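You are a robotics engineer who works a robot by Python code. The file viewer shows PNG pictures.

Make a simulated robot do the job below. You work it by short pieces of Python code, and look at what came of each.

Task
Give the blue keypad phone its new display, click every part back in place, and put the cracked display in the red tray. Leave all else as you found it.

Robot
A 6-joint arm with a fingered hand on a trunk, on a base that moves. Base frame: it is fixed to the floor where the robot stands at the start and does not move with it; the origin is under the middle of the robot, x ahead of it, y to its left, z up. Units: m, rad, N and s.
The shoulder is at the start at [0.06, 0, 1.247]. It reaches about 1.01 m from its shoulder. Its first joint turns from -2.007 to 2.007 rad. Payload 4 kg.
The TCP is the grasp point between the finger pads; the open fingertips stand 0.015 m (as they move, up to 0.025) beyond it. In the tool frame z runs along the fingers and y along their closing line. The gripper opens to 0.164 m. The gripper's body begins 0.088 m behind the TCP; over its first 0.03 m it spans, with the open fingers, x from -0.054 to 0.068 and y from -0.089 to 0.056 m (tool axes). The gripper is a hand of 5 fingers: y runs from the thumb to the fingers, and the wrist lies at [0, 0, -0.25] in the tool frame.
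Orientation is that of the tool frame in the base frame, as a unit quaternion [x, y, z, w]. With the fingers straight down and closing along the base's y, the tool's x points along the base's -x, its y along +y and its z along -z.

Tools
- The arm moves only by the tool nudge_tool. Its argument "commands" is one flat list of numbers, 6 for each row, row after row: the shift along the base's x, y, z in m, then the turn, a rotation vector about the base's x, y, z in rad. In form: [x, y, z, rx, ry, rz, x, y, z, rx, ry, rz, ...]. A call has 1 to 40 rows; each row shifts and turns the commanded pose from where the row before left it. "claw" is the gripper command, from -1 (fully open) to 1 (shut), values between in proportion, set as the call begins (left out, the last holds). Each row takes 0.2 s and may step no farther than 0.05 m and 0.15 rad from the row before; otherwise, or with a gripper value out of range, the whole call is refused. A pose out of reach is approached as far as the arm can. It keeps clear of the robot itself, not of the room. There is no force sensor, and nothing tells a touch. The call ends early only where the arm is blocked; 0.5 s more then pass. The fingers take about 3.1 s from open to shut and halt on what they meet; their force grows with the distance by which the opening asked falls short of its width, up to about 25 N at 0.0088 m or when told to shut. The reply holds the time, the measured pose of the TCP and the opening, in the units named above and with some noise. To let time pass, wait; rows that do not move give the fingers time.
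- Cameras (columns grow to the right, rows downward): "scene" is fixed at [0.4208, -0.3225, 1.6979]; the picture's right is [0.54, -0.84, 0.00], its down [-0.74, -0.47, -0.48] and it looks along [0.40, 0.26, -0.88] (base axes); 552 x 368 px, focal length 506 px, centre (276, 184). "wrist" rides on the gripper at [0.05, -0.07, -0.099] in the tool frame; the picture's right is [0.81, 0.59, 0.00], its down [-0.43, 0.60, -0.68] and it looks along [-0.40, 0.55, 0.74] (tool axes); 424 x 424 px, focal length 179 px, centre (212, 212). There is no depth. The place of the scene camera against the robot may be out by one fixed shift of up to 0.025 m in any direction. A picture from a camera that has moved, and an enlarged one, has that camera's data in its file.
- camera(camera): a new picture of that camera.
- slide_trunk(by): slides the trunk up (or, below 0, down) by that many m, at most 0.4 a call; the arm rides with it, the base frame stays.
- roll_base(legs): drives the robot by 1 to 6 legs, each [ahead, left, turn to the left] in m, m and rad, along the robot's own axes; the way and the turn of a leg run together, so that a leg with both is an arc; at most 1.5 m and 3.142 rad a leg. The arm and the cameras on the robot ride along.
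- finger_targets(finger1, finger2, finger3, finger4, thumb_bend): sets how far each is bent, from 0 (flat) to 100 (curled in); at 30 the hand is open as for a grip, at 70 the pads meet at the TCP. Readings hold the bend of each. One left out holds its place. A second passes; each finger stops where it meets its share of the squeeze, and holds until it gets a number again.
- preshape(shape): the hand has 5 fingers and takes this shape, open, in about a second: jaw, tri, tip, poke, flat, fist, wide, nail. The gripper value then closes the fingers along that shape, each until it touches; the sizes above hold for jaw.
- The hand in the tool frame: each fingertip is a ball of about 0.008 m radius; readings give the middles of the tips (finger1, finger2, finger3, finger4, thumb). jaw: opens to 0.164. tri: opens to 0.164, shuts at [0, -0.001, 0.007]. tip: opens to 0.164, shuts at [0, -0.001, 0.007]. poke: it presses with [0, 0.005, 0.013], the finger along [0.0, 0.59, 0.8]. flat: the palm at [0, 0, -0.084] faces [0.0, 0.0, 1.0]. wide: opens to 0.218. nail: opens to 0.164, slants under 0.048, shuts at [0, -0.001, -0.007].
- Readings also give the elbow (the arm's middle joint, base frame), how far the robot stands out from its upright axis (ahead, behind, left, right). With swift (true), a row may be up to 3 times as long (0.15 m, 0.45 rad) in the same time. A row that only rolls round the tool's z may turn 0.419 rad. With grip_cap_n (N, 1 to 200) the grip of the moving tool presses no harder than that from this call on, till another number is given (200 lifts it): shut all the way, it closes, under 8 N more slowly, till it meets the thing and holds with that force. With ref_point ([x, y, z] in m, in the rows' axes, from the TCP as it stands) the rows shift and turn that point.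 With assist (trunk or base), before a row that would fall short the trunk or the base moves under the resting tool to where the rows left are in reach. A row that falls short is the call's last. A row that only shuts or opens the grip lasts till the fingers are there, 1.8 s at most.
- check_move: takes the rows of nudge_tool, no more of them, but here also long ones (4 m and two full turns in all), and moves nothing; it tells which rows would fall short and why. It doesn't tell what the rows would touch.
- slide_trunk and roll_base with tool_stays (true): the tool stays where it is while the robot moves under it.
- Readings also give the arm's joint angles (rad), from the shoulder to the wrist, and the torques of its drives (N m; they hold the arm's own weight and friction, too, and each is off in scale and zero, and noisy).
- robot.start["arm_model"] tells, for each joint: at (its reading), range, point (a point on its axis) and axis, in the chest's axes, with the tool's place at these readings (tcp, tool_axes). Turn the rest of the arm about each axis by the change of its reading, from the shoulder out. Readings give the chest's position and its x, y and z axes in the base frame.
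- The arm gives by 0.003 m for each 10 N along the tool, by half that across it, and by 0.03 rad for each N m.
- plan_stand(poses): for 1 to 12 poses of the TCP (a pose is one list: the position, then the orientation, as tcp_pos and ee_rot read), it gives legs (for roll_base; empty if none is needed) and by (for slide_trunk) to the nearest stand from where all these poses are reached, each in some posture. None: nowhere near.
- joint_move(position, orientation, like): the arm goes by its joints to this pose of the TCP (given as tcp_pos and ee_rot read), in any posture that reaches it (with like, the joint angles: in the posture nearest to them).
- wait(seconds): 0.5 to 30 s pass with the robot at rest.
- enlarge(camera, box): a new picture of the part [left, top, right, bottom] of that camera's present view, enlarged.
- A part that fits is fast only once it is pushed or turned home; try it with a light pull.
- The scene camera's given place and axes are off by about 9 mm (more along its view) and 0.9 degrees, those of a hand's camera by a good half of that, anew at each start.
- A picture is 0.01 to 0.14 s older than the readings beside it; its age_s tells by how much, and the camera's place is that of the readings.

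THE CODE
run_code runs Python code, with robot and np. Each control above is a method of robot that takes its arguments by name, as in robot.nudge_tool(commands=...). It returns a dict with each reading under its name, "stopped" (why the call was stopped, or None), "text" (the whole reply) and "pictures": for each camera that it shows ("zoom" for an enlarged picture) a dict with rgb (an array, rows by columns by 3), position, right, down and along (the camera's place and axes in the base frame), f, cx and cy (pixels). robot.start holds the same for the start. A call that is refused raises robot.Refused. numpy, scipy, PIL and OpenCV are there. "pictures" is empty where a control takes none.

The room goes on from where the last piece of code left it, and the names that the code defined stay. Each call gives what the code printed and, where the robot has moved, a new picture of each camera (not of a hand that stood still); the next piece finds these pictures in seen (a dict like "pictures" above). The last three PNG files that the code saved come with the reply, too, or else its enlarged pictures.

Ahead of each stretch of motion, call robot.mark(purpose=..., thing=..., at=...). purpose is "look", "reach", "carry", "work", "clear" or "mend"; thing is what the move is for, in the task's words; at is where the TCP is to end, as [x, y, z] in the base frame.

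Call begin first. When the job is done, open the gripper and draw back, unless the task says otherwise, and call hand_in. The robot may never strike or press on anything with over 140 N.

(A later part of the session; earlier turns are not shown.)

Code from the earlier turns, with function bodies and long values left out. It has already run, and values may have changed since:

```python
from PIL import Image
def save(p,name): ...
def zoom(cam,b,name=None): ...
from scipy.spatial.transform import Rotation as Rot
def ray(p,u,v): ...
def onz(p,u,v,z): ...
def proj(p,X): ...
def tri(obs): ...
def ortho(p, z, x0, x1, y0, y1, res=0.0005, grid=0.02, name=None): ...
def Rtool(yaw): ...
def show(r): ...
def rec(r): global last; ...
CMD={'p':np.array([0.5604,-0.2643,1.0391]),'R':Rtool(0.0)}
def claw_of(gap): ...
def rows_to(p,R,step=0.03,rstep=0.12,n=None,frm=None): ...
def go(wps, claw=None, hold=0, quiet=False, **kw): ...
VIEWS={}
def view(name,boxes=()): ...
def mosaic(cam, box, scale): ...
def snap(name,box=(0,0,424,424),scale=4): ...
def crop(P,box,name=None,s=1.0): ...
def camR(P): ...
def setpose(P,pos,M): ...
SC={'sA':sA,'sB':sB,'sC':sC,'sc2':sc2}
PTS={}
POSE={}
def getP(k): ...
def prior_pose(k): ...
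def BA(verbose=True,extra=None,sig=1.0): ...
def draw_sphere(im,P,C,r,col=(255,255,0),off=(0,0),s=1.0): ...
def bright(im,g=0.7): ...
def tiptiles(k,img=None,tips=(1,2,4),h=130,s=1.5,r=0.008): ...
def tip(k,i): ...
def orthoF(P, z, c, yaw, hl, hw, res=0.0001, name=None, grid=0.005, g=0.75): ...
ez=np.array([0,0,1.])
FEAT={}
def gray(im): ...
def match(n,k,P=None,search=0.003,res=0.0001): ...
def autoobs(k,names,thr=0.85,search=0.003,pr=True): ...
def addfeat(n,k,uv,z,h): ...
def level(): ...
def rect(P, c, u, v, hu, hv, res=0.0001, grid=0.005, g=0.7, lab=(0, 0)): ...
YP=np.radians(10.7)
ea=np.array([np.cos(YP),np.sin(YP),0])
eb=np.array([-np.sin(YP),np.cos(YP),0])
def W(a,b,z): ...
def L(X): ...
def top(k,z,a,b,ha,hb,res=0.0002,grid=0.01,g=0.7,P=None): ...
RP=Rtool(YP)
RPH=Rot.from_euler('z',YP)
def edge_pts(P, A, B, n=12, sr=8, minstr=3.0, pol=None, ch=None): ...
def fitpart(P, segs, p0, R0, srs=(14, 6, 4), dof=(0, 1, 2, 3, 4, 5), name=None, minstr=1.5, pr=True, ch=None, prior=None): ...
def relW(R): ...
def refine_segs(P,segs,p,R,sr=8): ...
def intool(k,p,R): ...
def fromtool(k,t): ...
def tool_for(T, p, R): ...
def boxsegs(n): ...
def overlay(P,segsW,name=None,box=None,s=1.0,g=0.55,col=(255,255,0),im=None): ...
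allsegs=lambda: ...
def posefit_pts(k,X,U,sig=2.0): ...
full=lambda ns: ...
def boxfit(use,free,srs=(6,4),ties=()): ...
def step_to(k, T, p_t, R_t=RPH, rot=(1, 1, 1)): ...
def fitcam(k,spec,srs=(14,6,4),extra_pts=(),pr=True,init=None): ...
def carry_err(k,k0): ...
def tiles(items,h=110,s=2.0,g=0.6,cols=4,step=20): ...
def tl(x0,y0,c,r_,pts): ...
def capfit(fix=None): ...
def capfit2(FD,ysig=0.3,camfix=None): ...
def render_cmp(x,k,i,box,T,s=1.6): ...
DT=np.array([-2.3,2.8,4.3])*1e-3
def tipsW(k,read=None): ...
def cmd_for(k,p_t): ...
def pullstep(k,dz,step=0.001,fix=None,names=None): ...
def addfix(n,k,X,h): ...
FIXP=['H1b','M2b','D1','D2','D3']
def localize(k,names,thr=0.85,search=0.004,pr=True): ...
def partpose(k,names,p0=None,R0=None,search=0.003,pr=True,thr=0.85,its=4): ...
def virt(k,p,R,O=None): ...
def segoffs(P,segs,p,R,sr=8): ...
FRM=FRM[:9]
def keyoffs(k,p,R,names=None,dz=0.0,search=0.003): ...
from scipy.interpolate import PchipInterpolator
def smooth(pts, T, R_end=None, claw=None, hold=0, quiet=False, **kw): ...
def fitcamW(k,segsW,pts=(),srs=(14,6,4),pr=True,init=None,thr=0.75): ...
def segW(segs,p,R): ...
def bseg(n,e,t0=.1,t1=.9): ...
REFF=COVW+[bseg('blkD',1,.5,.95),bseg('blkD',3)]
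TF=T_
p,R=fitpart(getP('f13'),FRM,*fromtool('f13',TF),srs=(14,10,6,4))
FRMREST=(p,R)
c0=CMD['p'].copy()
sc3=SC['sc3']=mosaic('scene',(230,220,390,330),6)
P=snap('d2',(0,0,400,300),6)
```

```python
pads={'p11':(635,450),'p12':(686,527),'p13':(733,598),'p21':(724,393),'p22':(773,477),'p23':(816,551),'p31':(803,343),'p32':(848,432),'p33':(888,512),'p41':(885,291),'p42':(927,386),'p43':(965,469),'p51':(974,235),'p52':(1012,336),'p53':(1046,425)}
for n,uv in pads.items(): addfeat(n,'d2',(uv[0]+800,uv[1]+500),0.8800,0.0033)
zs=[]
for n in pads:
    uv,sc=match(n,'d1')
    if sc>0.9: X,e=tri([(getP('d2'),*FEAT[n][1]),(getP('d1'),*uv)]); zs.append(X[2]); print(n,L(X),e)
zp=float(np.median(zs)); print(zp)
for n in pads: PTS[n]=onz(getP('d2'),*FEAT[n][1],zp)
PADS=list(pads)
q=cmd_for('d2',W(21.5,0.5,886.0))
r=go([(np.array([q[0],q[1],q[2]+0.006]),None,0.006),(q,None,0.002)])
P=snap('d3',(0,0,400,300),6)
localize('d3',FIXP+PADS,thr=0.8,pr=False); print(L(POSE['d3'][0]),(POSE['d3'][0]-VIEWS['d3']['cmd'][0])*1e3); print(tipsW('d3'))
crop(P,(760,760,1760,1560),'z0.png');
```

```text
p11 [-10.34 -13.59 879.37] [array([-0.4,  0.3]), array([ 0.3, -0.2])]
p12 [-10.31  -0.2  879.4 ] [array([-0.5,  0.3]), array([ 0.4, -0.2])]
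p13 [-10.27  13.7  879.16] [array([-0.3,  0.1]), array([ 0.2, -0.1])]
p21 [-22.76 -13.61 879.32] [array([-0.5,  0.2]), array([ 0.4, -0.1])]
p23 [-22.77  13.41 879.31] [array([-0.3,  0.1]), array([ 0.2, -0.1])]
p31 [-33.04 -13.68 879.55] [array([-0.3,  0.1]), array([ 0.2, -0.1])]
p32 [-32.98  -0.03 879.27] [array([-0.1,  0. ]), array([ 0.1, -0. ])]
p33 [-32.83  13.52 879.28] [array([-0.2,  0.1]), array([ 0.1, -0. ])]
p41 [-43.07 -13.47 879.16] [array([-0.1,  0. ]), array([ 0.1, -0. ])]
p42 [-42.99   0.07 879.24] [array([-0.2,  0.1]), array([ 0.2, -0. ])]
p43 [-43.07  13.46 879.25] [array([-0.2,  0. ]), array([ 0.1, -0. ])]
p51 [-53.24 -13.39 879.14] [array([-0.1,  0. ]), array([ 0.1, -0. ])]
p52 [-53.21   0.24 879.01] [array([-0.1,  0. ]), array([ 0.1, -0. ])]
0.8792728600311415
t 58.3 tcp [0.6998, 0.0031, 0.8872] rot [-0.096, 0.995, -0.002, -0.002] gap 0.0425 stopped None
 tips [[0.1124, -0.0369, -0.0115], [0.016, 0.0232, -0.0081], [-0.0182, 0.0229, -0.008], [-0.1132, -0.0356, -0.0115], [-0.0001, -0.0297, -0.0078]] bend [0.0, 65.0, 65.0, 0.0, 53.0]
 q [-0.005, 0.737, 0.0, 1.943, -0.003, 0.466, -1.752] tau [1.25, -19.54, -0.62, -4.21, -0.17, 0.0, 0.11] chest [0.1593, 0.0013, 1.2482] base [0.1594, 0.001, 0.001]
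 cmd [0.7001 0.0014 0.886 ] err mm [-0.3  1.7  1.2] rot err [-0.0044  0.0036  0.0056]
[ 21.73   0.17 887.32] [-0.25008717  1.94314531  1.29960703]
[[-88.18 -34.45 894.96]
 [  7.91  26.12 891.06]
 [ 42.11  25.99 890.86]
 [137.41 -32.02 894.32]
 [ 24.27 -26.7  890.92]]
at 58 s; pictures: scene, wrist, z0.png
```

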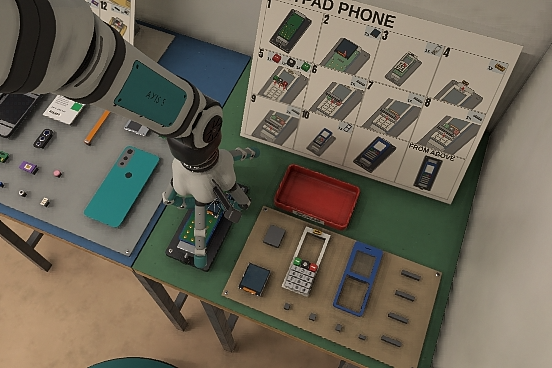

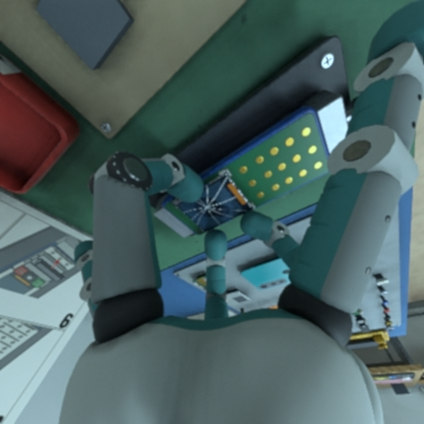

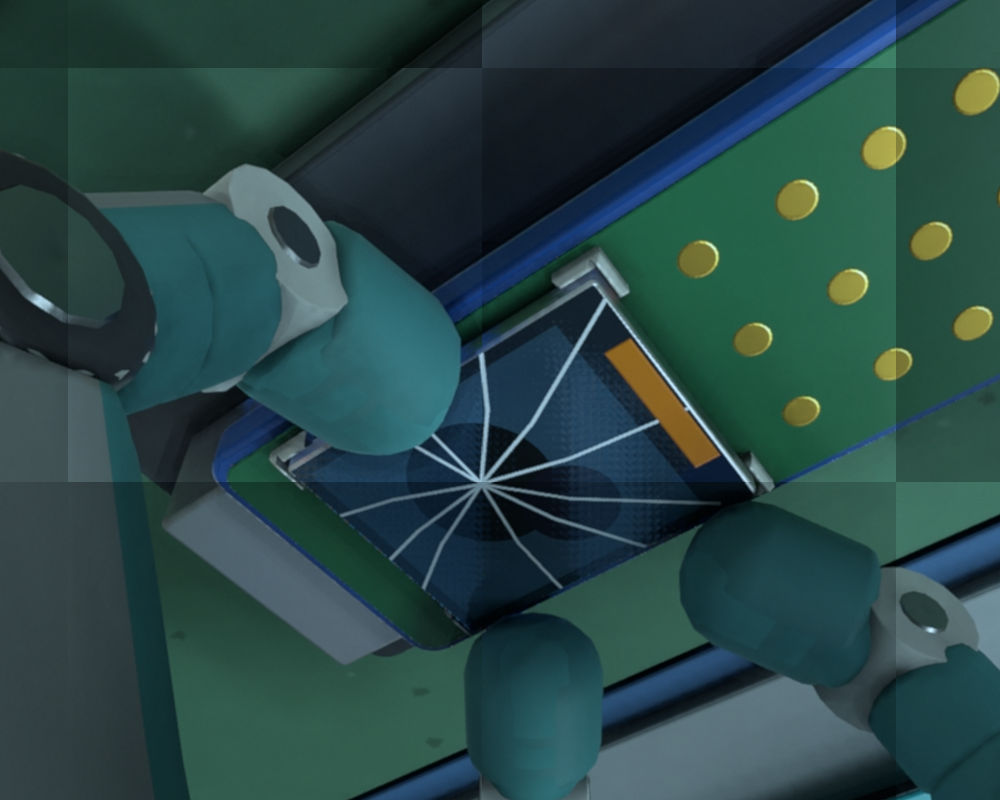

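```python
r=go([(CMD['p']+0.0007*eb,None,0.001)],claw=claw_of(0.0475),hold=2)
P=snap('d4',(0,0,400,300),6)
localize('d4',FIXP+PADS,thr=0.8,pr=False); print(L(POSE['d4'][0]),(POSE['d4'][0]-VIEWS['d4']['cmd'][0])*1e3,RPH.inv().apply((POSE['d4'][1]*RP.inv()).as_rotvec()),RPH.inv().apply((POSE['d3'][1]*RP.inv()).as_rotvec())); print(tipsW('d4'))
crop(P,(760,760,1760,1560),'z0.png');
```

```text
t 59.2 tcp [0.6998, 0.0032, 0.8842] rot [-0.096, 0.995, -0.003, -0.002] gap 0.0491 stopped None
 tips [[0.1124, -0.0369, -0.0115], [0.0194, 0.0261, -0.0063], [-0.0191, 0.0265, -0.0064], [-0.1132, -0.0356, -0.0115], [-0.0005, -0.0325, -0.0086]] bend [0.0, 62.0, 62.0, 0.0, 52.0]
 q [-0.007, 0.74, 0.0, 1.941, -0.007, 0.464, -1.749] tau [0.18, -21.96, -0.71, -5.49, -0.22, -0.08, 0.2] chest [0.1596, 0.0013, 1.248] base [0.1594, 0.001, 0.001]
 cmd [0.7    0.0021 0.886 ] err mm [-0.2  1.1 -1.8] rot err [-0.0063  0.0034  0.0056]
[ 21.62   0.46 885.32] [-0.27510452  1.51718732 -0.6967647 ] [-0.00498274  0.00418161  0.00458342] [-0.0038721   0.00281212  0.00498641]
[[-88.29 -34.11 893.15]
 [  4.4   29.29 887.25]
 [ 42.9   29.87 887.19]
 [137.3  -31.78 892.2 ]
 [ 24.58 -29.21 889.76]]
at 59 s; pictures: scene, wrist, z0.png
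```

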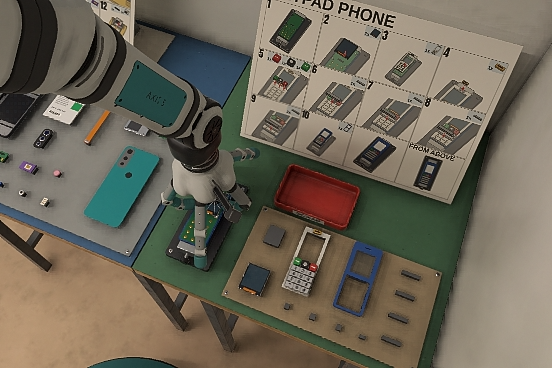

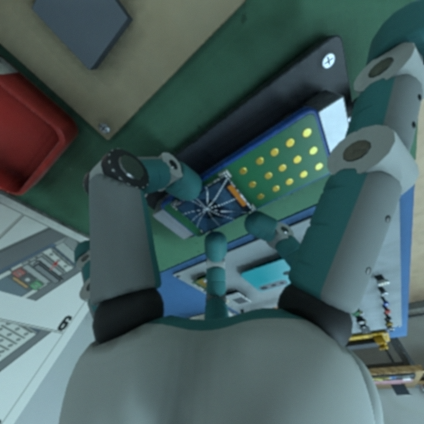

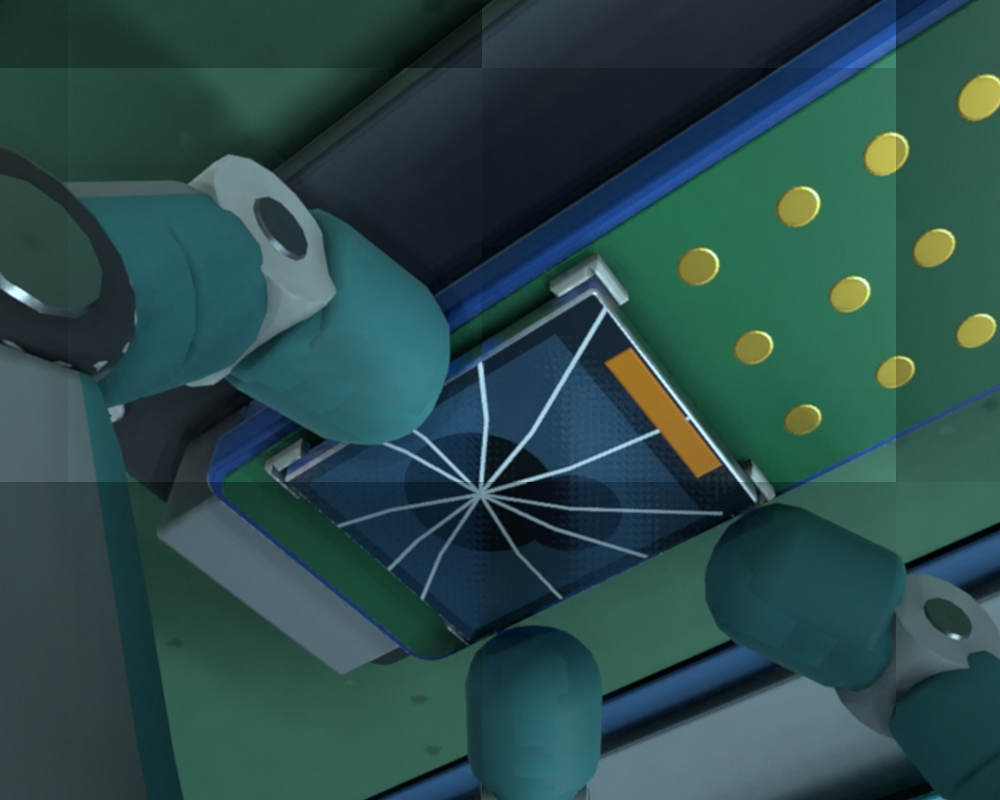

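```python
r=go([(CMD['p']-0.0010*ez,None,0.001)],claw=claw_of(0.025),hold=3,grip_cap_n=8)
P=snap('d5',(0,0,400,300),6)
localize('d5',FIXP+PADS,thr=0.8,pr=False); print(L(POSE['d5'][0]),(POSE['d5'][0]-VIEWS['d5']['cmd'][0])*1e3,RPH.inv().apply((POSE['d5'][1]*RP.inv()).as_rotvec())); print(tipsW('d5'))
crop(P,(760,760,1760,1560),'z0.png');
```

```text
t 60.5 tcp [0.7002, 0.0042, 0.8849] rot [-0.096, 0.995, -0.003, -0.002] gap 0.0395 stopped None
 tips [[0.1042, -0.0339, -0.0035], [0.0153, 0.0224, -0.0075], [-0.0148, 0.0217, -0.0069], [-0.1019, -0.0334, -0.0011], [-0.0001, -0.0294, -0.0073]] bend [14.0, 66.0, 66.0, 15.0, 53.0]
 q [-0.009, 0.742, 0.0, 1.939, -0.009, 0.463, -1.744] tau [1.4, -20.84, -0.43, -4.89, -0.3, 0.06, 0.09] chest [0.1594, 0.0015, 1.2481] base [0.1594, 0.001, 0.001]
 cmd [0.7    0.0021 0.885 ] err mm [ 0.2  2.1 -0.1] rot err [-0.0063  0.0034  0.0056]
[ 21.99   1.24 885.15] [-0.06352039  2.35167508  0.13178787] [-0.00569923  0.00362743  0.0045919 ]
[[-79.77 -30.33 884.9 ]
 [  8.88  26.4  888.25]
 [ 38.98  25.83 887.55]
 [126.31 -28.9  881.75]
 [ 24.52 -25.33 888.29]]
at 60 s; pictures: scene, wrist, z0.png
```

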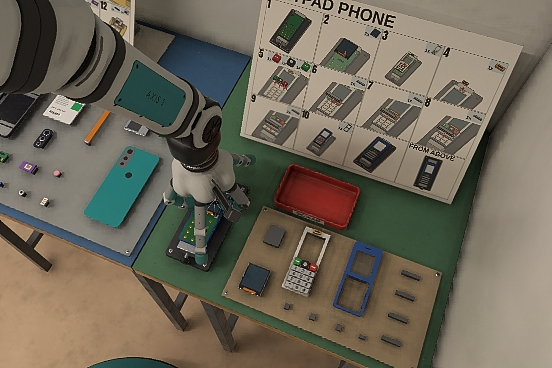

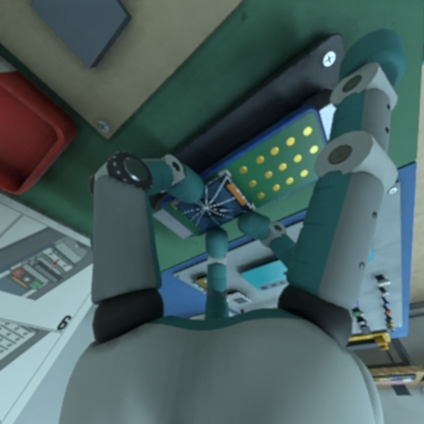

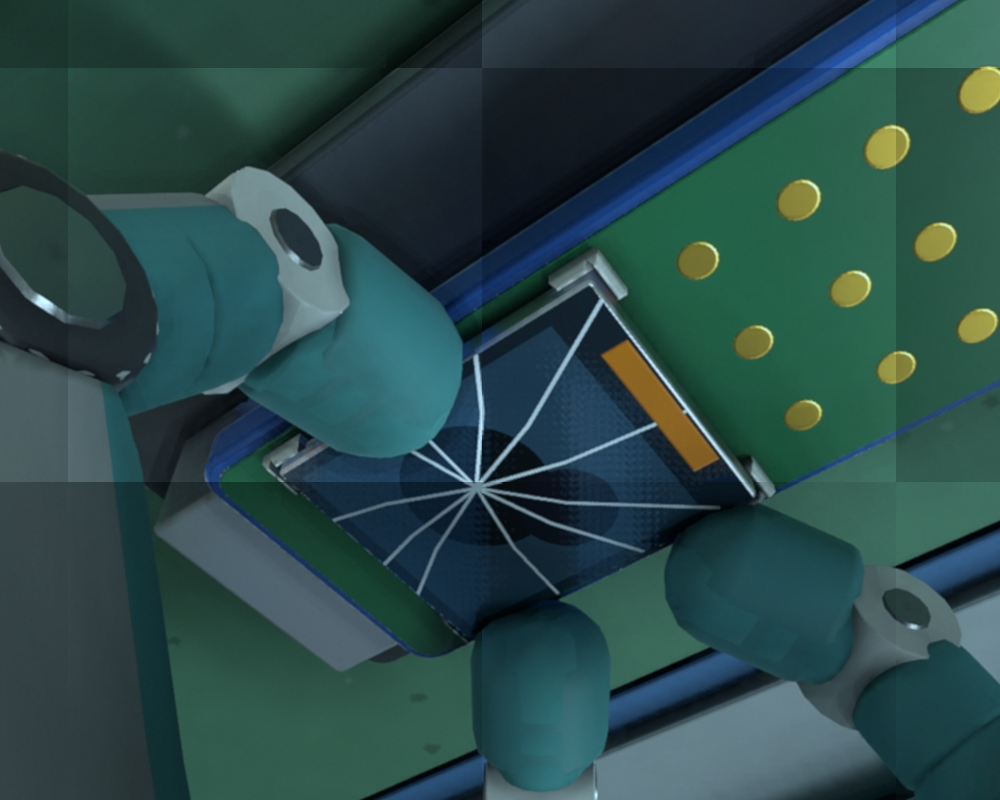

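```python
c0=CMD['p'].copy()
robot.mark(purpose='work',thing='pull the cracked display out',at=(c0+0.012*ez).tolist())
r=go([(c0+0.005*ez,None,0.00125),(c0+0.012*ez,None,0.0035)])
P=snap('d6',(0,0,400,300),6)
localize('d6',FIXP+PADS,thr=0.8,pr=False); print(L(POSE['d6'][0]),(POSE['d6'][0]-VIEWS['d6']['cmd'][0])*1e3,RPH.inv().apply((POSE['d6'][1]*RP.inv()).as_rotvec())); print(tipsW('d6'))
crop(P,(760,760,1760,1560),'z0.png');
```

```text
t 62.0 tcp [0.6983, 0.0029, 0.8962] rot [-0.096, 0.995, -0.003, -0.002] gap 0.0418 stopped None
 tips [[0.0912, -0.0293, 0.0056], [0.0159, 0.022, -0.0067], [-0.0151, 0.0216, -0.0079], [-0.0967, -0.0318, 0.0026], [-0.0004, -0.0312, -0.0067]] bend [26.0, 66.0, 67.0, 19.0, 53.0]
 q [-0.007, 0.712, 0.0, 1.951, -0.007, 0.482, -1.747] tau [0.23, -20.62, -0.92, -5.36, -0.16, 0.1, 0.12] chest [0.1596, 0.0012, 1.2481] base [0.1594, 0.0009, 0.001]
 cmd [0.7    0.0021 0.897 ] err mm [-1.7  0.8 -0.8] rot err [-0.0063  0.0034  0.0056]
[ 21.25   0.37 896.58] [-0.62229843  1.3607076  -0.43398927] [-0.00531602  0.00400424  0.00435471]
[[-67.57 -26.57 887.18]
 [  7.56  25.12 898.91]
 [ 38.56  24.86 899.99]
 [120.35 -28.24 889.44]
 [ 24.09 -28.01 899.12]]
at 62 s; pictures: scene, wrist, z0.png
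```

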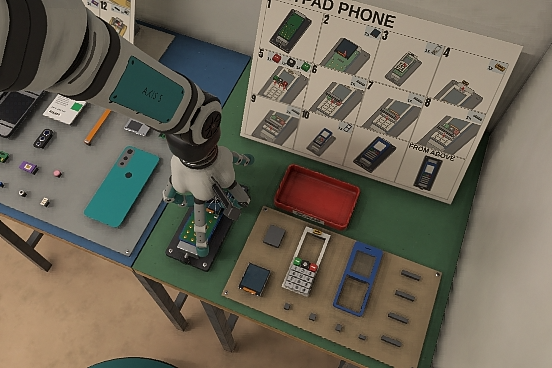

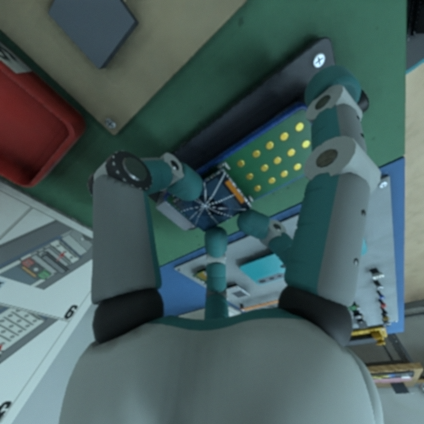

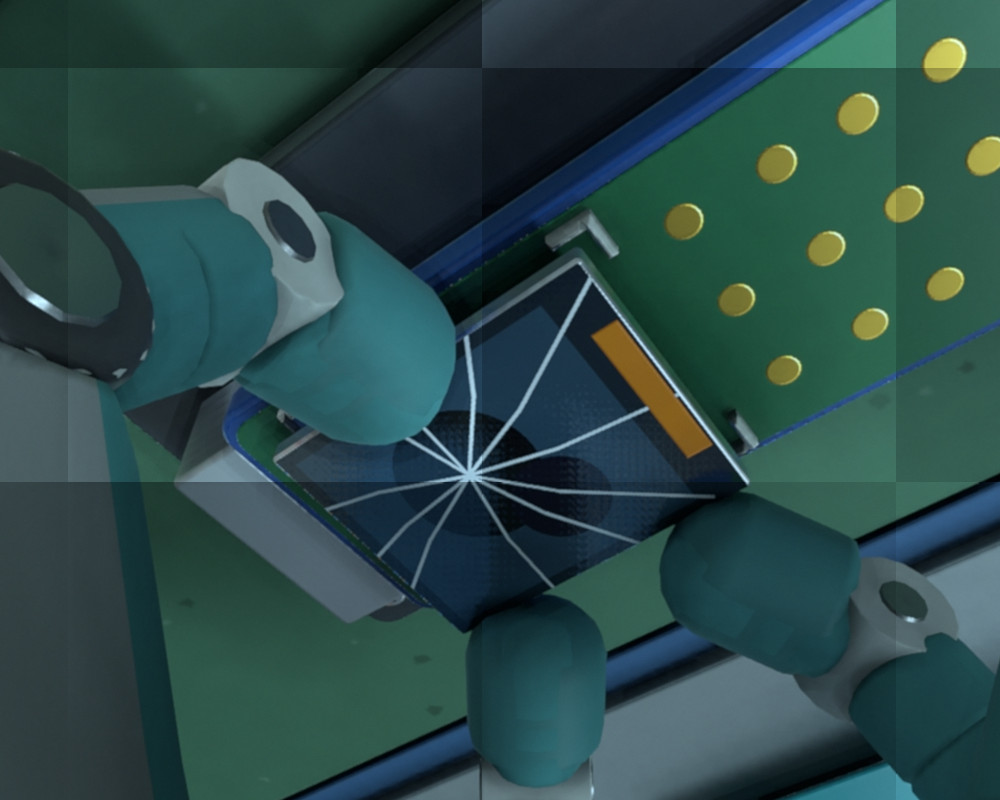

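```python
RT=Rtool(YP-np.pi/2)
def cmd_true(X,R): # commanded pose that puts the true TCP at map point X
    return X-RP.apply(DT)-np.array([-0.0003,0.0014,-0.0003])
q=cmd_true(W(120,-167,880),RT)
robot.mark(purpose='carry',thing='cracked display to the red tray',at=cmd_true(W(120,-167,856),RT).tolist())
r=rec(robot.finger_targets(finger1=0,finger4=0)); show(r)
c0=CMD['p'].copy()
pts=[c0+0.022*ez-0.004*eb,W(48,-75,932),W(95,-150,915),q]
rows=[];p0,R0=CMD['p'],CMD['R']
def smooth_rows(pts,T,R_end,rs=(0,1)):
    pts=np.array([CMD['p']]+[np.asarray(p,float) for p in pts]); d=np.r_[0,np.cumsum(np.linalg.norm(np.diff(pts,axis=0),axis=1)**0.75)]
    sp=PchipInterpolator(d/d[-1],pts); n=int(round(T/0.2)); t=np.arange(1,n+1)/n; s=0.5-0.5*np.cos(np.pi*t)
    R0=CMD['R']; rv=(R_end*R0.inv()).as_rotvec(); u=np.clip((t-rs[0])/(rs[1]-rs[0]),0,1); u=0.5*u+0.5*(0.5-0.5*np.cos(np.pi*u))
    return [(sp(x),Rot.from_rotvec(rv*y)*R0,0.0499) for x,y in zip(s,u)]
wp=smooth_rows(pts,4.4,RT,(0.08,0.86))
# clearance of the far idle finger to the poster's foot (a = 195)
print([int(L(p+R.apply([-0.121,-0.036,0]))[0]) for p,R,_ in wp])
print(max(np.linalg.norm((wp[i+1][1]*wp[i][1].inv()).as_rotvec()) for i in range(len(wp)-1)))
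```

```text
t 63.0 tcp [0.6984, 0.0032, 0.8961] rot [-0.096, 0.995, -0.003, -0.002] gap 0.0833 stopped None
 tips [[0.0976, -0.0317, 0.0001], [0.0159, 0.022, -0.0067], [-0.0147, 0.0196, -0.0077], [-0.0967, -0.0318, 0.0026], [0.0002, -0.0299, -0.0061]] bend [20.0, 67.0, 67.0, 19.0, 53.0]
 q [-0.007, 0.712, 0.0, 1.95, -0.007, 0.482, -1.747] tau [0.29, -21.18, -0.56, -5.53, -0.13, 0.0, 0.13] chest [0.1597, 0.0013, 1.2481] base [0.1594, 0.001, 0.001]
[142, 142, 139, 136, 132, 127, 122, 119, 115, 111, 106, 102, 98, 94, 90, 86, 82, 79, 77, 79, 81, 81]
0.11753193579222669
at 63 s; pictures: scene, wrist
```

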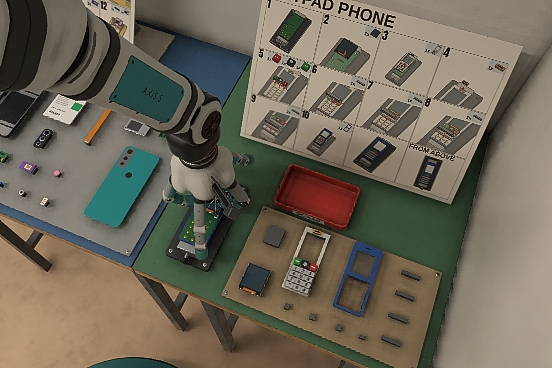

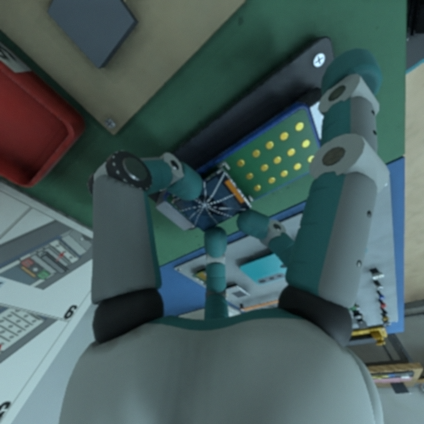

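```python
r=go(wp)
P=snap('t1',(0,0,424,318),4)
save(crop(P,(0,0,1696,1272),s=0.7),'z0.png')
SC['st']=mosaic('scene',(230,130,400,270),6); save(SC['st'],'z1.png')
```

```text
t 67.7 tcp [0.8253, -0.1471, 0.8838] rot [0.638, 0.77, 0.001, 0.001] gap 0.0846 stopped None
 tips [[0.0996, -0.0318, -0.0017], [0.0159, 0.022, -0.0067], [-0.0147, 0.0196, -0.0077], [-0.0967, -0.0318, 0.0026], [0.0002, -0.0299, -0.0061]] bend [18.0, 67.0, 67.0, 19.0, 53.0]
 q [0.239, 1.002, 0.0, 1.391, 0.005, 0.747, -0.428] tau [-0.01, -26.52, -0.32, -7.45, -0.11, -0.07, 0.15] chest [0.1613, -0.0006, 1.2474] base [0.1594, 0.001, 0.001]
 cmd [ 0.826  -0.1473  0.8846] err mm [-0.7  0.2 -0.8] rot err [ 0.0003 -0.0028  0.0002]
at 68 s; pictures: scene, wrist, z0.png, z1.png
```

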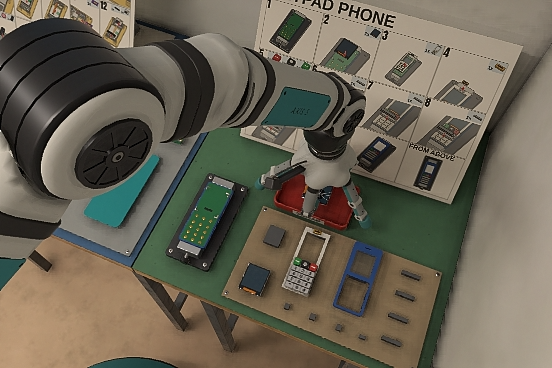

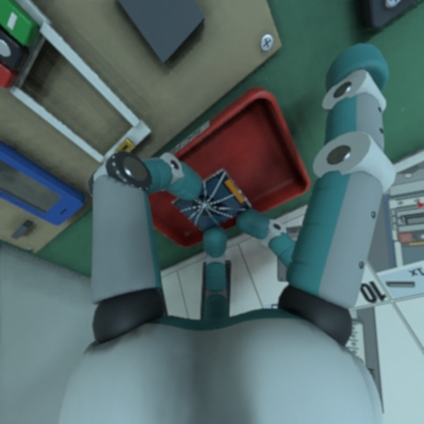

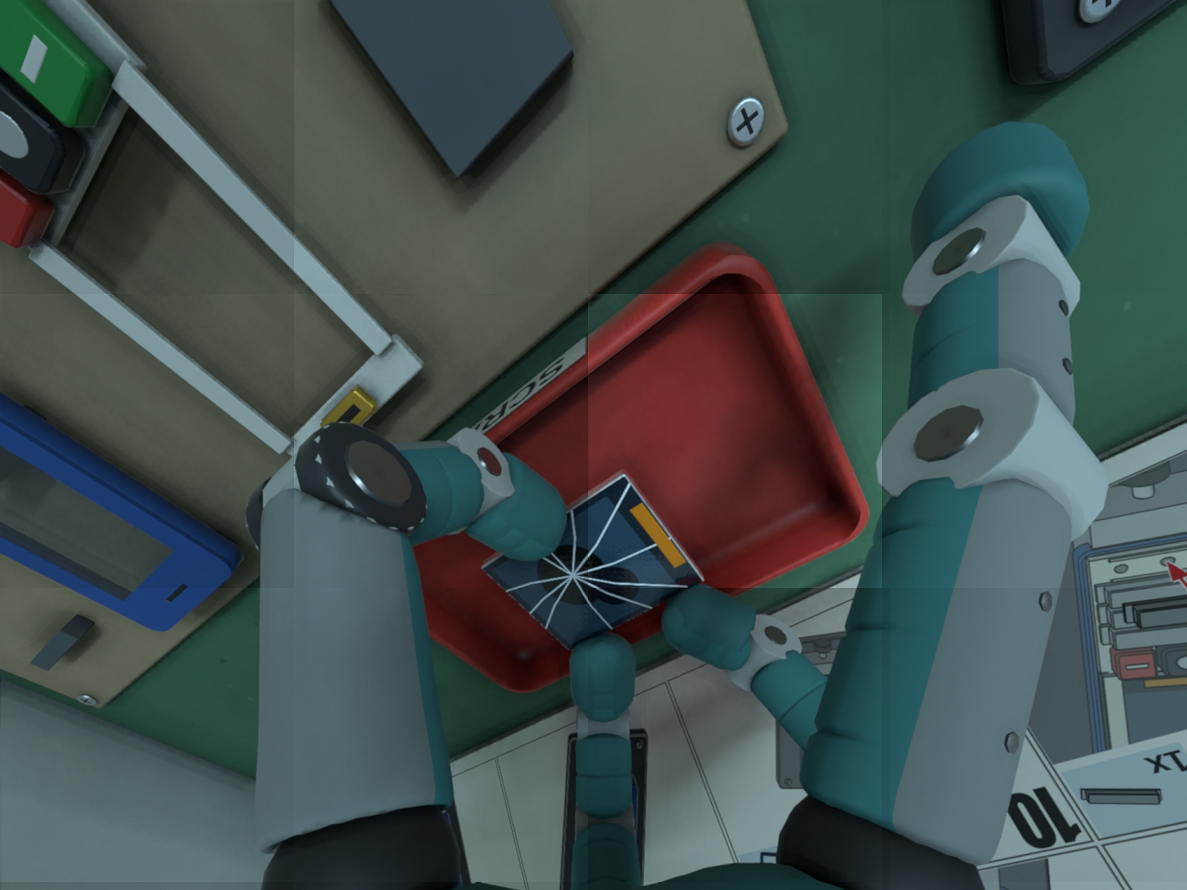

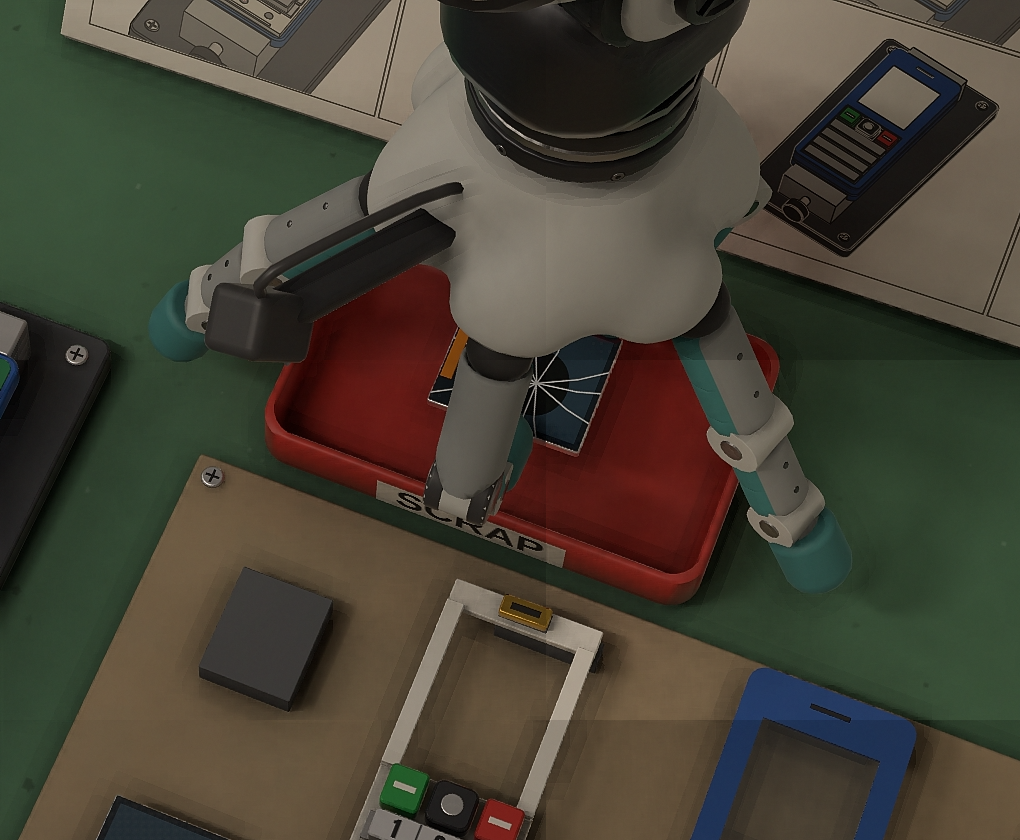

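```python
p0,R0=prior_pose('t1'); 
init=(p0+RP.apply(DT)-R0.apply(DT),R0)
_pp=prior_pose
def prior_pose(k):
    p,R=_pp(k); return p+RP.apply(DT)-R.apply(DT),R
fitcamW('t1',[bseg('blkD',1,.6,.95),bseg('blkD',0,.6,.95),bseg('blkD',3)]+segW(FRM[:3],*FRMREST),['M2','H3'],srs=(14,8,4))
print(tipsW('t1'), L(POSE['t1'][0]+POSE['t1'][1].apply(DT)))
Image.fromarray(np.vstack([np.hstack([top(k,z,118,-160,50,85,0.00025,0.01) for k in ['t1','st']]) for z in (864,868)])).save('z0.png')
```

```text
t1 n 35 [] med 0.17 tcp [ 115.92 -164.62  884.24] -cmd [-3.01  6.16 -0.36] [ 0.0022 -0.0033 -1.576 ]
[[  87.44  -67.17  881.48]
 [ 140.78 -151.15  886.72]
 [ 138.22 -181.73  887.73]
 [  86.42 -263.47  877.31]
 [  88.8  -166.57  885.95]] [ 118.72 -166.93  879.96]
at 68 s; pictures: z0.png
```

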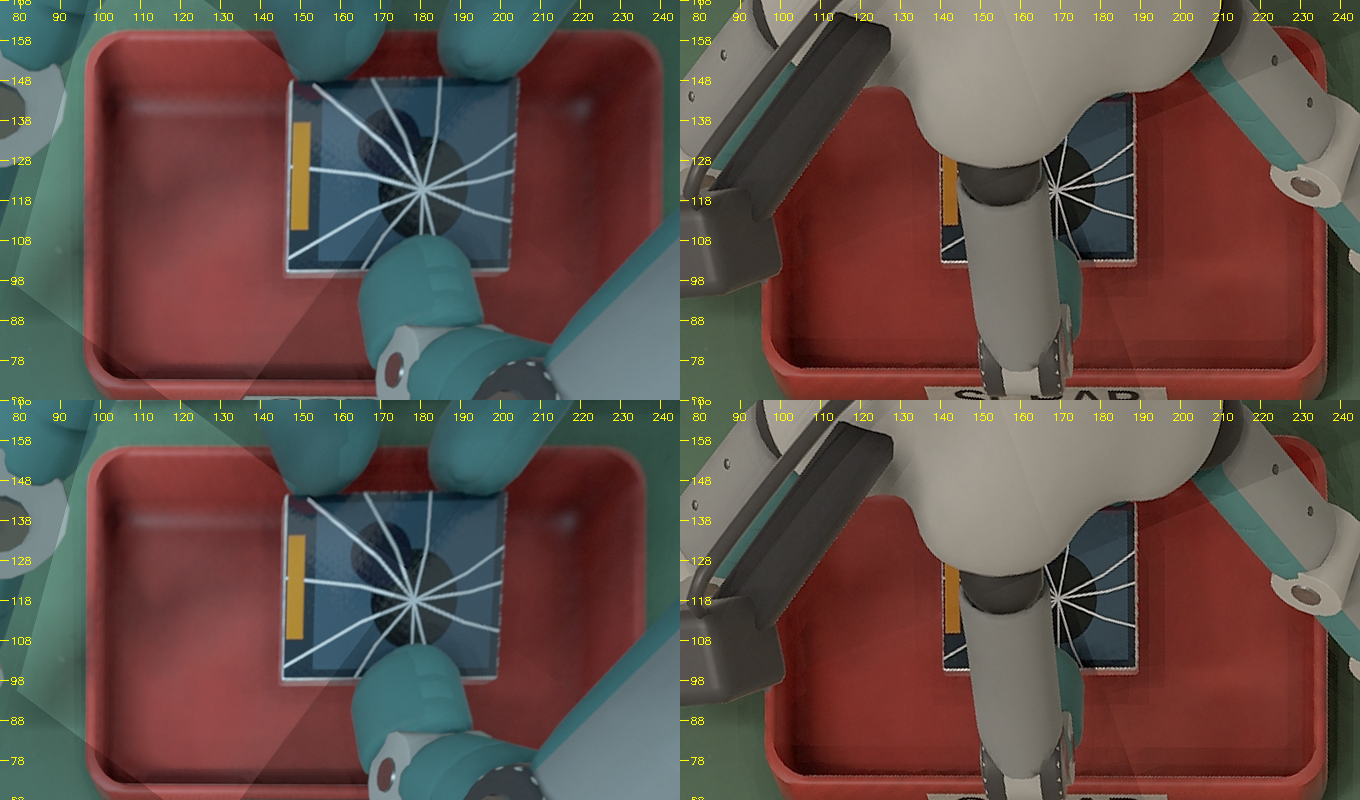

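```python
c0=CMD['p'].copy()
r=go([(c0-0.008*ez+0.0008*ea,None,0.004),(c0-0.0125*ez+0.0008*ea,None,0.0023)],quiet=True)
robot.mark(purpose='clear',thing='cracked display',at=(c0+0.03*ez).tolist())
r=go([],claw=claw_of(0.049),hold=1)
P=snap('t2',(40,40,380,300),4)
save(P,'z0.png')
```

```text
t 70.5 tcp [0.8252, -0.1462, 0.8706] rot [0.638, 0.77, 0.001, 0.001] gap 0.0497 stopped None
 tips [[0.1125, -0.0373, -0.0108], [0.0195, 0.0259, -0.0069], [-0.0184, 0.0262, -0.0072], [-0.1133, -0.0365, -0.0102], [-0.0004, -0.0317, -0.0068]] bend [0.0, 62.0, 62.0, 0.0, 52.0]
 q [0.237, 1.026, 0.0, 1.377, 0.005, 0.733, -0.428] tau [0.11, -26.82, -0.54, -7.56, -0.12, 0.0, 0.11] chest [0.1613, -0.0006, 1.2474] base [0.1594, 0.001, 0.001]
 cmd [ 0.8268 -0.1471  0.8721] err mm [-1.6  0.9 -1.5] rot err [ 0.0003 -0.0028  0.0002]
at 71 s; pictures: scene, wrist, z0.png
```

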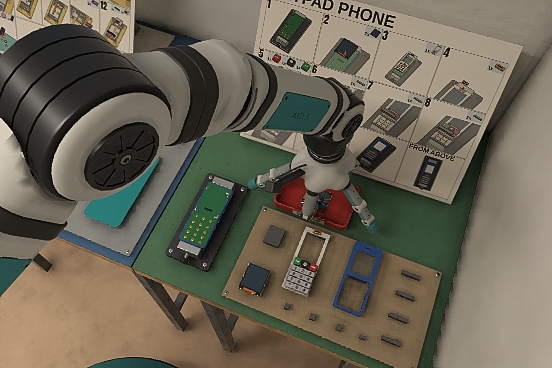

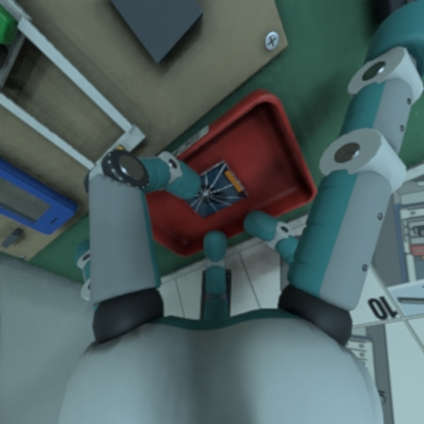

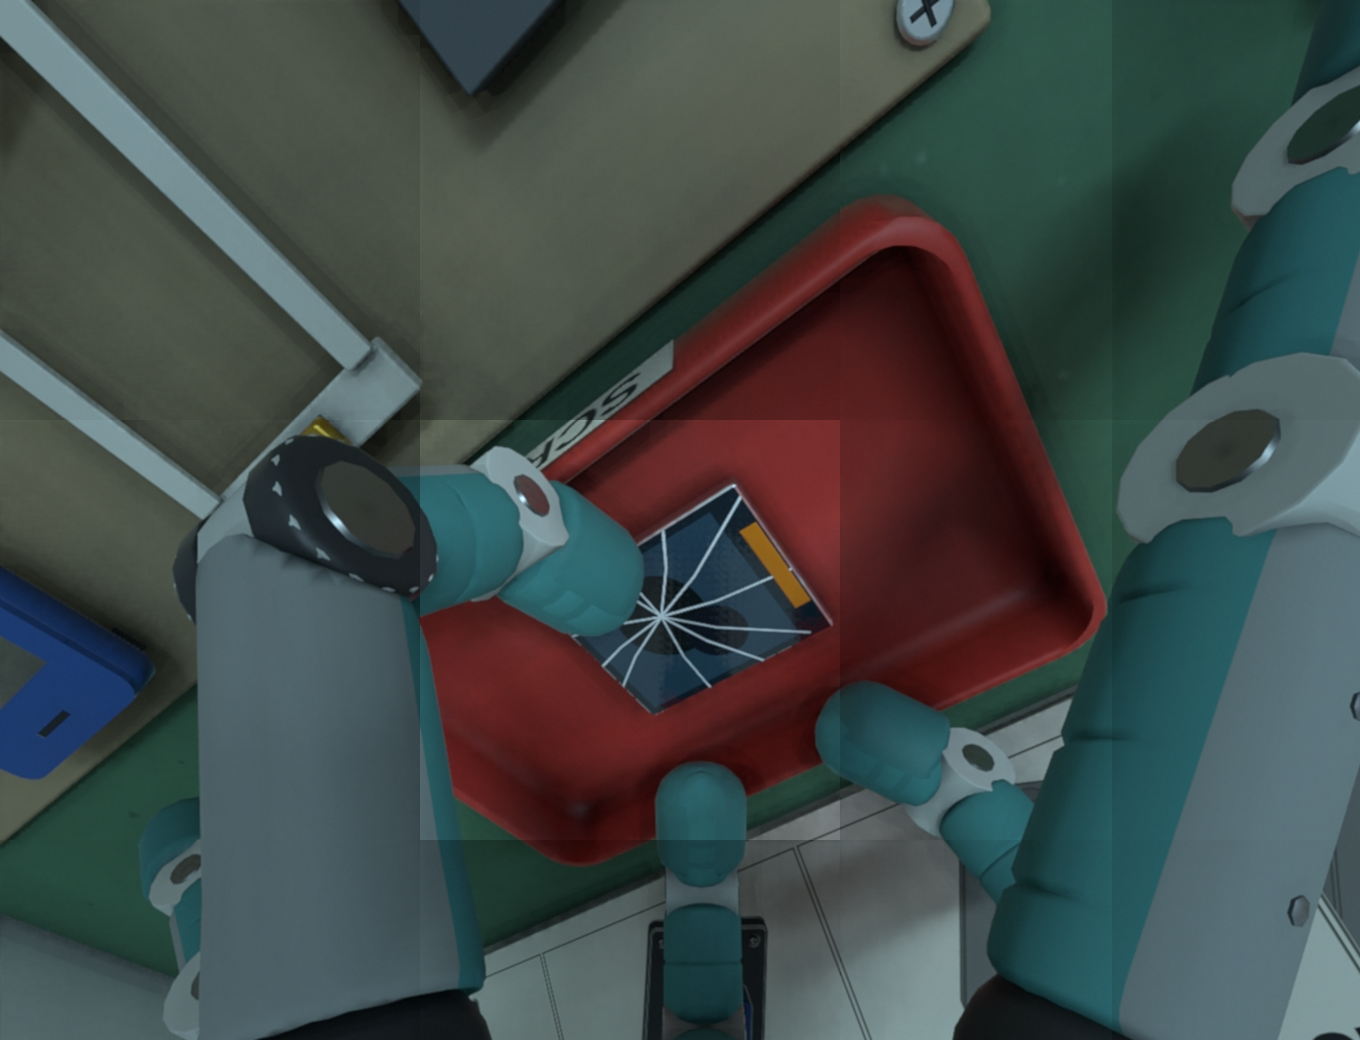

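```python
ZD=883.0
DSP=[((-23.4,-10,0),(-23.4,10,0)),((-19.7,-10,0),(-19.7,10,0)),((-23,11.1,0),(-20,11.1,0)),((-23,-11.1,0),(-20,-11.1,0)),   # orange tab
     ((-17.3,-16,0),(-17.3,16,0)),((-15,17.8,0),(20,17.8,0)),((-15,-17.8,0),(-5,-17.8,0)),((21.8,-5,0),(21.8,16,0)),              # lit area
     ((-22,-19.55,0),(-8,-19.55,0)),((-23.65,13,0),(-23.65,18,0)),((-23.65,-18,0),(-23.65,-13,0))]                                  # glass edge
for k in ['d1','d2','d3','d4','f2','f3']: print(k,np.round(segoffs(getP(k),DSP,W(24,0,ZD),RPH,sr=4),2))
for k in ['f1','v2']: 
    Image.fromarray(top(k,862.8,-72,-123,30,26,0.0001,0.002,0.6)).save('z0.png' if k=='f1' else 'z1.png')
```

```text
d1 [-23.7  -19.69    nan -11.14 -17.37  17.74 -17.8   21.72 -19.46    nan -23.67]
d2 [-23.76 -19.72  11.17 -11.18 -17.37  17.7  -17.82  21.68 -19.59 -23.67 -23.74]
d3 [-23.78 -19.71  11.08 -11.25 -17.37  17.6  -17.87  21.67 -19.64 -23.71 -23.75]
d4 [-23.83 -19.75  11.27 -11.03 -17.44  17.86 -17.66  21.64 -19.44 -23.77 -23.8 ]
f2 [-23.68 -19.6   11.1  -11.23 -17.32    nan    nan  21.73    nan -23.6  -23.65]
f3 [-23.69 -19.65  11.13 -11.17 -17.3   17.98    nan  21.75    nan -23.64 -23.66]
at 71 s; pictures: z0.png, z1.png
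```

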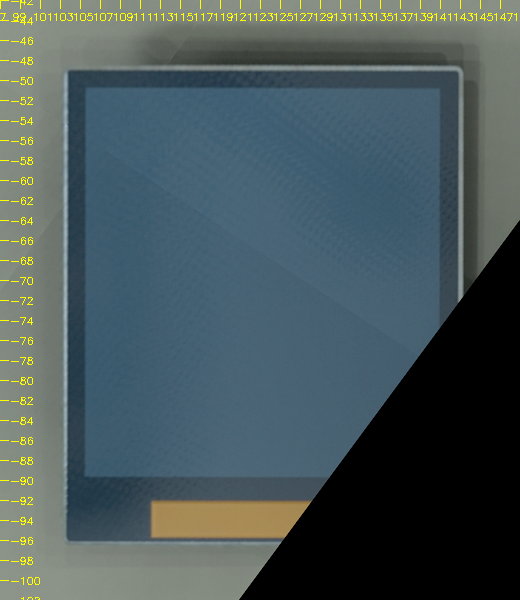

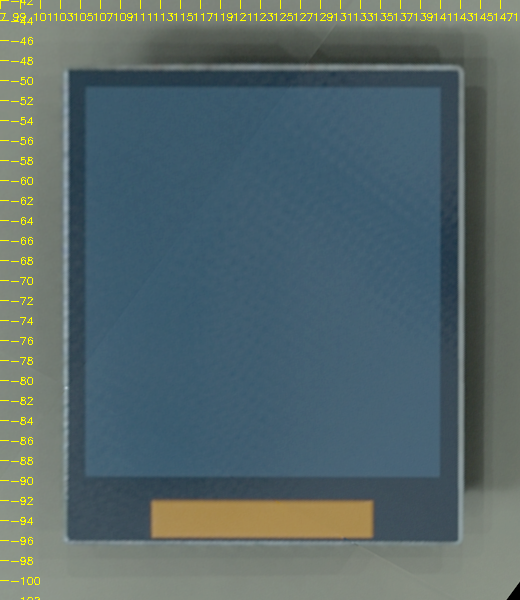

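```python
DSP=[((-19.7,-10,0),(-19.7,10,0)),((-23,11.15,0),(-20.2,11.15,0)),((-23,-11.15,0),(-20.2,-11.15,0)),
     ((-17.37,-16,0),(-17.37,16,0)),((-15,17.77,0),(20,17.77,0)),((-16,-17.77,0),(-4,-17.77,0)),((21.68,-5,0),(21.68,16,0)),((-22,-19.55,0),(-6,-19.55,0))]
for k in ['v2','f1']:
    p,R=fitpart(getP(k),DSP,W(-72.3,-123.3,862.8),RPH,srs=(5,4),dof=(0,1,5)); print(L(p),relW(R))
for k in ['d2','d4','d5']:
    p,R=fitpart(getP(k),DSP,W(24,0,883),RPH,srs=(7,4)); print(k,L(p),relW(R))
TD_old=intool('d5',p,R); print(TD_old[0])
p,R=fitpart(getP('d6'),DSP,*fromtool('d6',TD_old),srs=(20,10,4)); print(L(p),relW(R)); TD6=intool('d6',p,R); print(TD6[0])
ERR=np.array([-0.0002,0.0014,-0.0004])
q=W(-72.3-2.3,-123.3+1.0,880)-ERR
robot.mark(purpose='reach',thing='new display',at=(q-0.015*ez).tolist())
c0=CMD['p'].copy()
wp=smooth_rows([c0+0.025*ez-0.002*ea,W(70,-158,912),W(-40,-128,905),q],3.8,RP,(0.12,0.95))
print([int(L(p+R.apply([-0.121,-0.036,0]))[0]) for p,R,_ in wp],[int(L(p)[2]) for p,R,_ in wp])
print(max(np.linalg.norm((wp[i+1][1]*wp[i][1].inv()).as_rotvec()) for i in range(len(wp)-1)))
r=go(wp,claw=claw_of(0.048))
P=snap('n1',(0,0,400,300),6)
POSE['n1']=prior_pose('n1')
overlay(getP('n1'),allsegs()+segW(FRM,*FRMREST)+segW(DSP,W(-72.3,-123.3,862.8),RPH),'z0.png',None,0.6);
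```

```text
fit n 69 med 0.12 per seg [(0, 10, -0.1), (1, 4, -0.1), (2, 4, 0.4), (3, 16, -0.1), (4, 17, -0.1), (5, 6, 0.1), (6, 10, 0.3), (7, 2, -0.2)]
[ -72.33 -123.28  862.8 ] [ 0.     0.    -0.002]
fit n 49 med 0.1 per seg [(0, 7, 0.1), (1, 4, 0.0), (3, 11, -0.4), (4, 17, -0.0), (6, 10, 0.7)]
[ -72.38 -123.28  862.8 ] [ 0.      0.     -0.0017]
fit n 74 med 0.09 per seg [(0, 10, 0.0), (1, 4, 0.2), (2, 4, -0.1), (3, 16, 0.0), (4, 17, 0.0), (5, 6, -0.0), (6, 9, -0.0), (7, 8, -0.0)]
d2 [ 24.    -0.05 882.97] [ 0.0007  0.0001 -0.0018]
fit n 75 med 0.1 per seg [(0, 10, -0.1), (1, 4, 0.2), (2, 4, 0.0), (3, 16, 0.0), (4, 17, 0.0), (5, 6, 0.0), (6, 10, -0.0), (7, 8, -0.1)]
d4 [ 23.94   0.09 883.02] [-0.0018 -0.0008 -0.0007]
fit n 72 med 0.08 per seg [(0, 10, -0.1), (1, 4, 0.2), (2, 4, 0.0), (3, 16, -0.0), (4, 16, -0.0), (5, 5, 0.0), (6, 9, -0.0), (7, 8, -0.1)]
d5 [ 24.03  -0.35 882.94] [-0.0008 -0.0005 -0.0005]
[-0.0020492  -0.00158399  0.00221164]
fit n 60 med 0.29 per seg [(0, 10, -0.5), (1, 2, -0.9), (3, 16, 0.2), (4, 16, 0.0), (6, 10, 0.0), (7, 6, 0.0)]
[ 22.01  -3.76 897.55] [-0.0068 -0.0441 -0.0079]
[-0.0007382  -0.00413856 -0.00094302]
[82, 82, 86, 94, 102, 104, 100, 96, 90, 83, 74, 65, 59, 55, 51, 49, 47, 47, 46] [873, 878, 885, 893, 899, 905, 910, 912, 911, 910, 909, 907, 905, 902, 896, 889, 884, 881, 880]
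0.12773100595016743
t 75.5 tcp [0.6267, -0.1361, 0.8791] rot [-0.092, 0.996, 0.001, -0.001] gap 0.049 stopped None
 tips [[0.1125, -0.0373, -0.0108], [0.0183, 0.0263, -0.0068], [-0.0193, 0.0253, -0.0081], [-0.1126, -0.0372, -0.0106], [0.0, -0.0324, -0.0079]] bend [0.0, 63.0, 63.0, 0.0, 51.0]
 q [0.321, 0.686, 0.0, 2.101, 0.005, 0.356, -2.08] tau [-0.13, -19.5, -0.41, -4.77, -0.2, 0.0, 0.2] chest [0.1598, 0.0012, 1.2489] base [0.1594, 0.001, 0.001]
 cmd [ 0.6282 -0.1363  0.8804] err mm [-1.5  0.2 -1.3] rot err [ 0.0018  0.0022 -0.0025]
at 76 s; pictures: scene, wrist, z0.png
```

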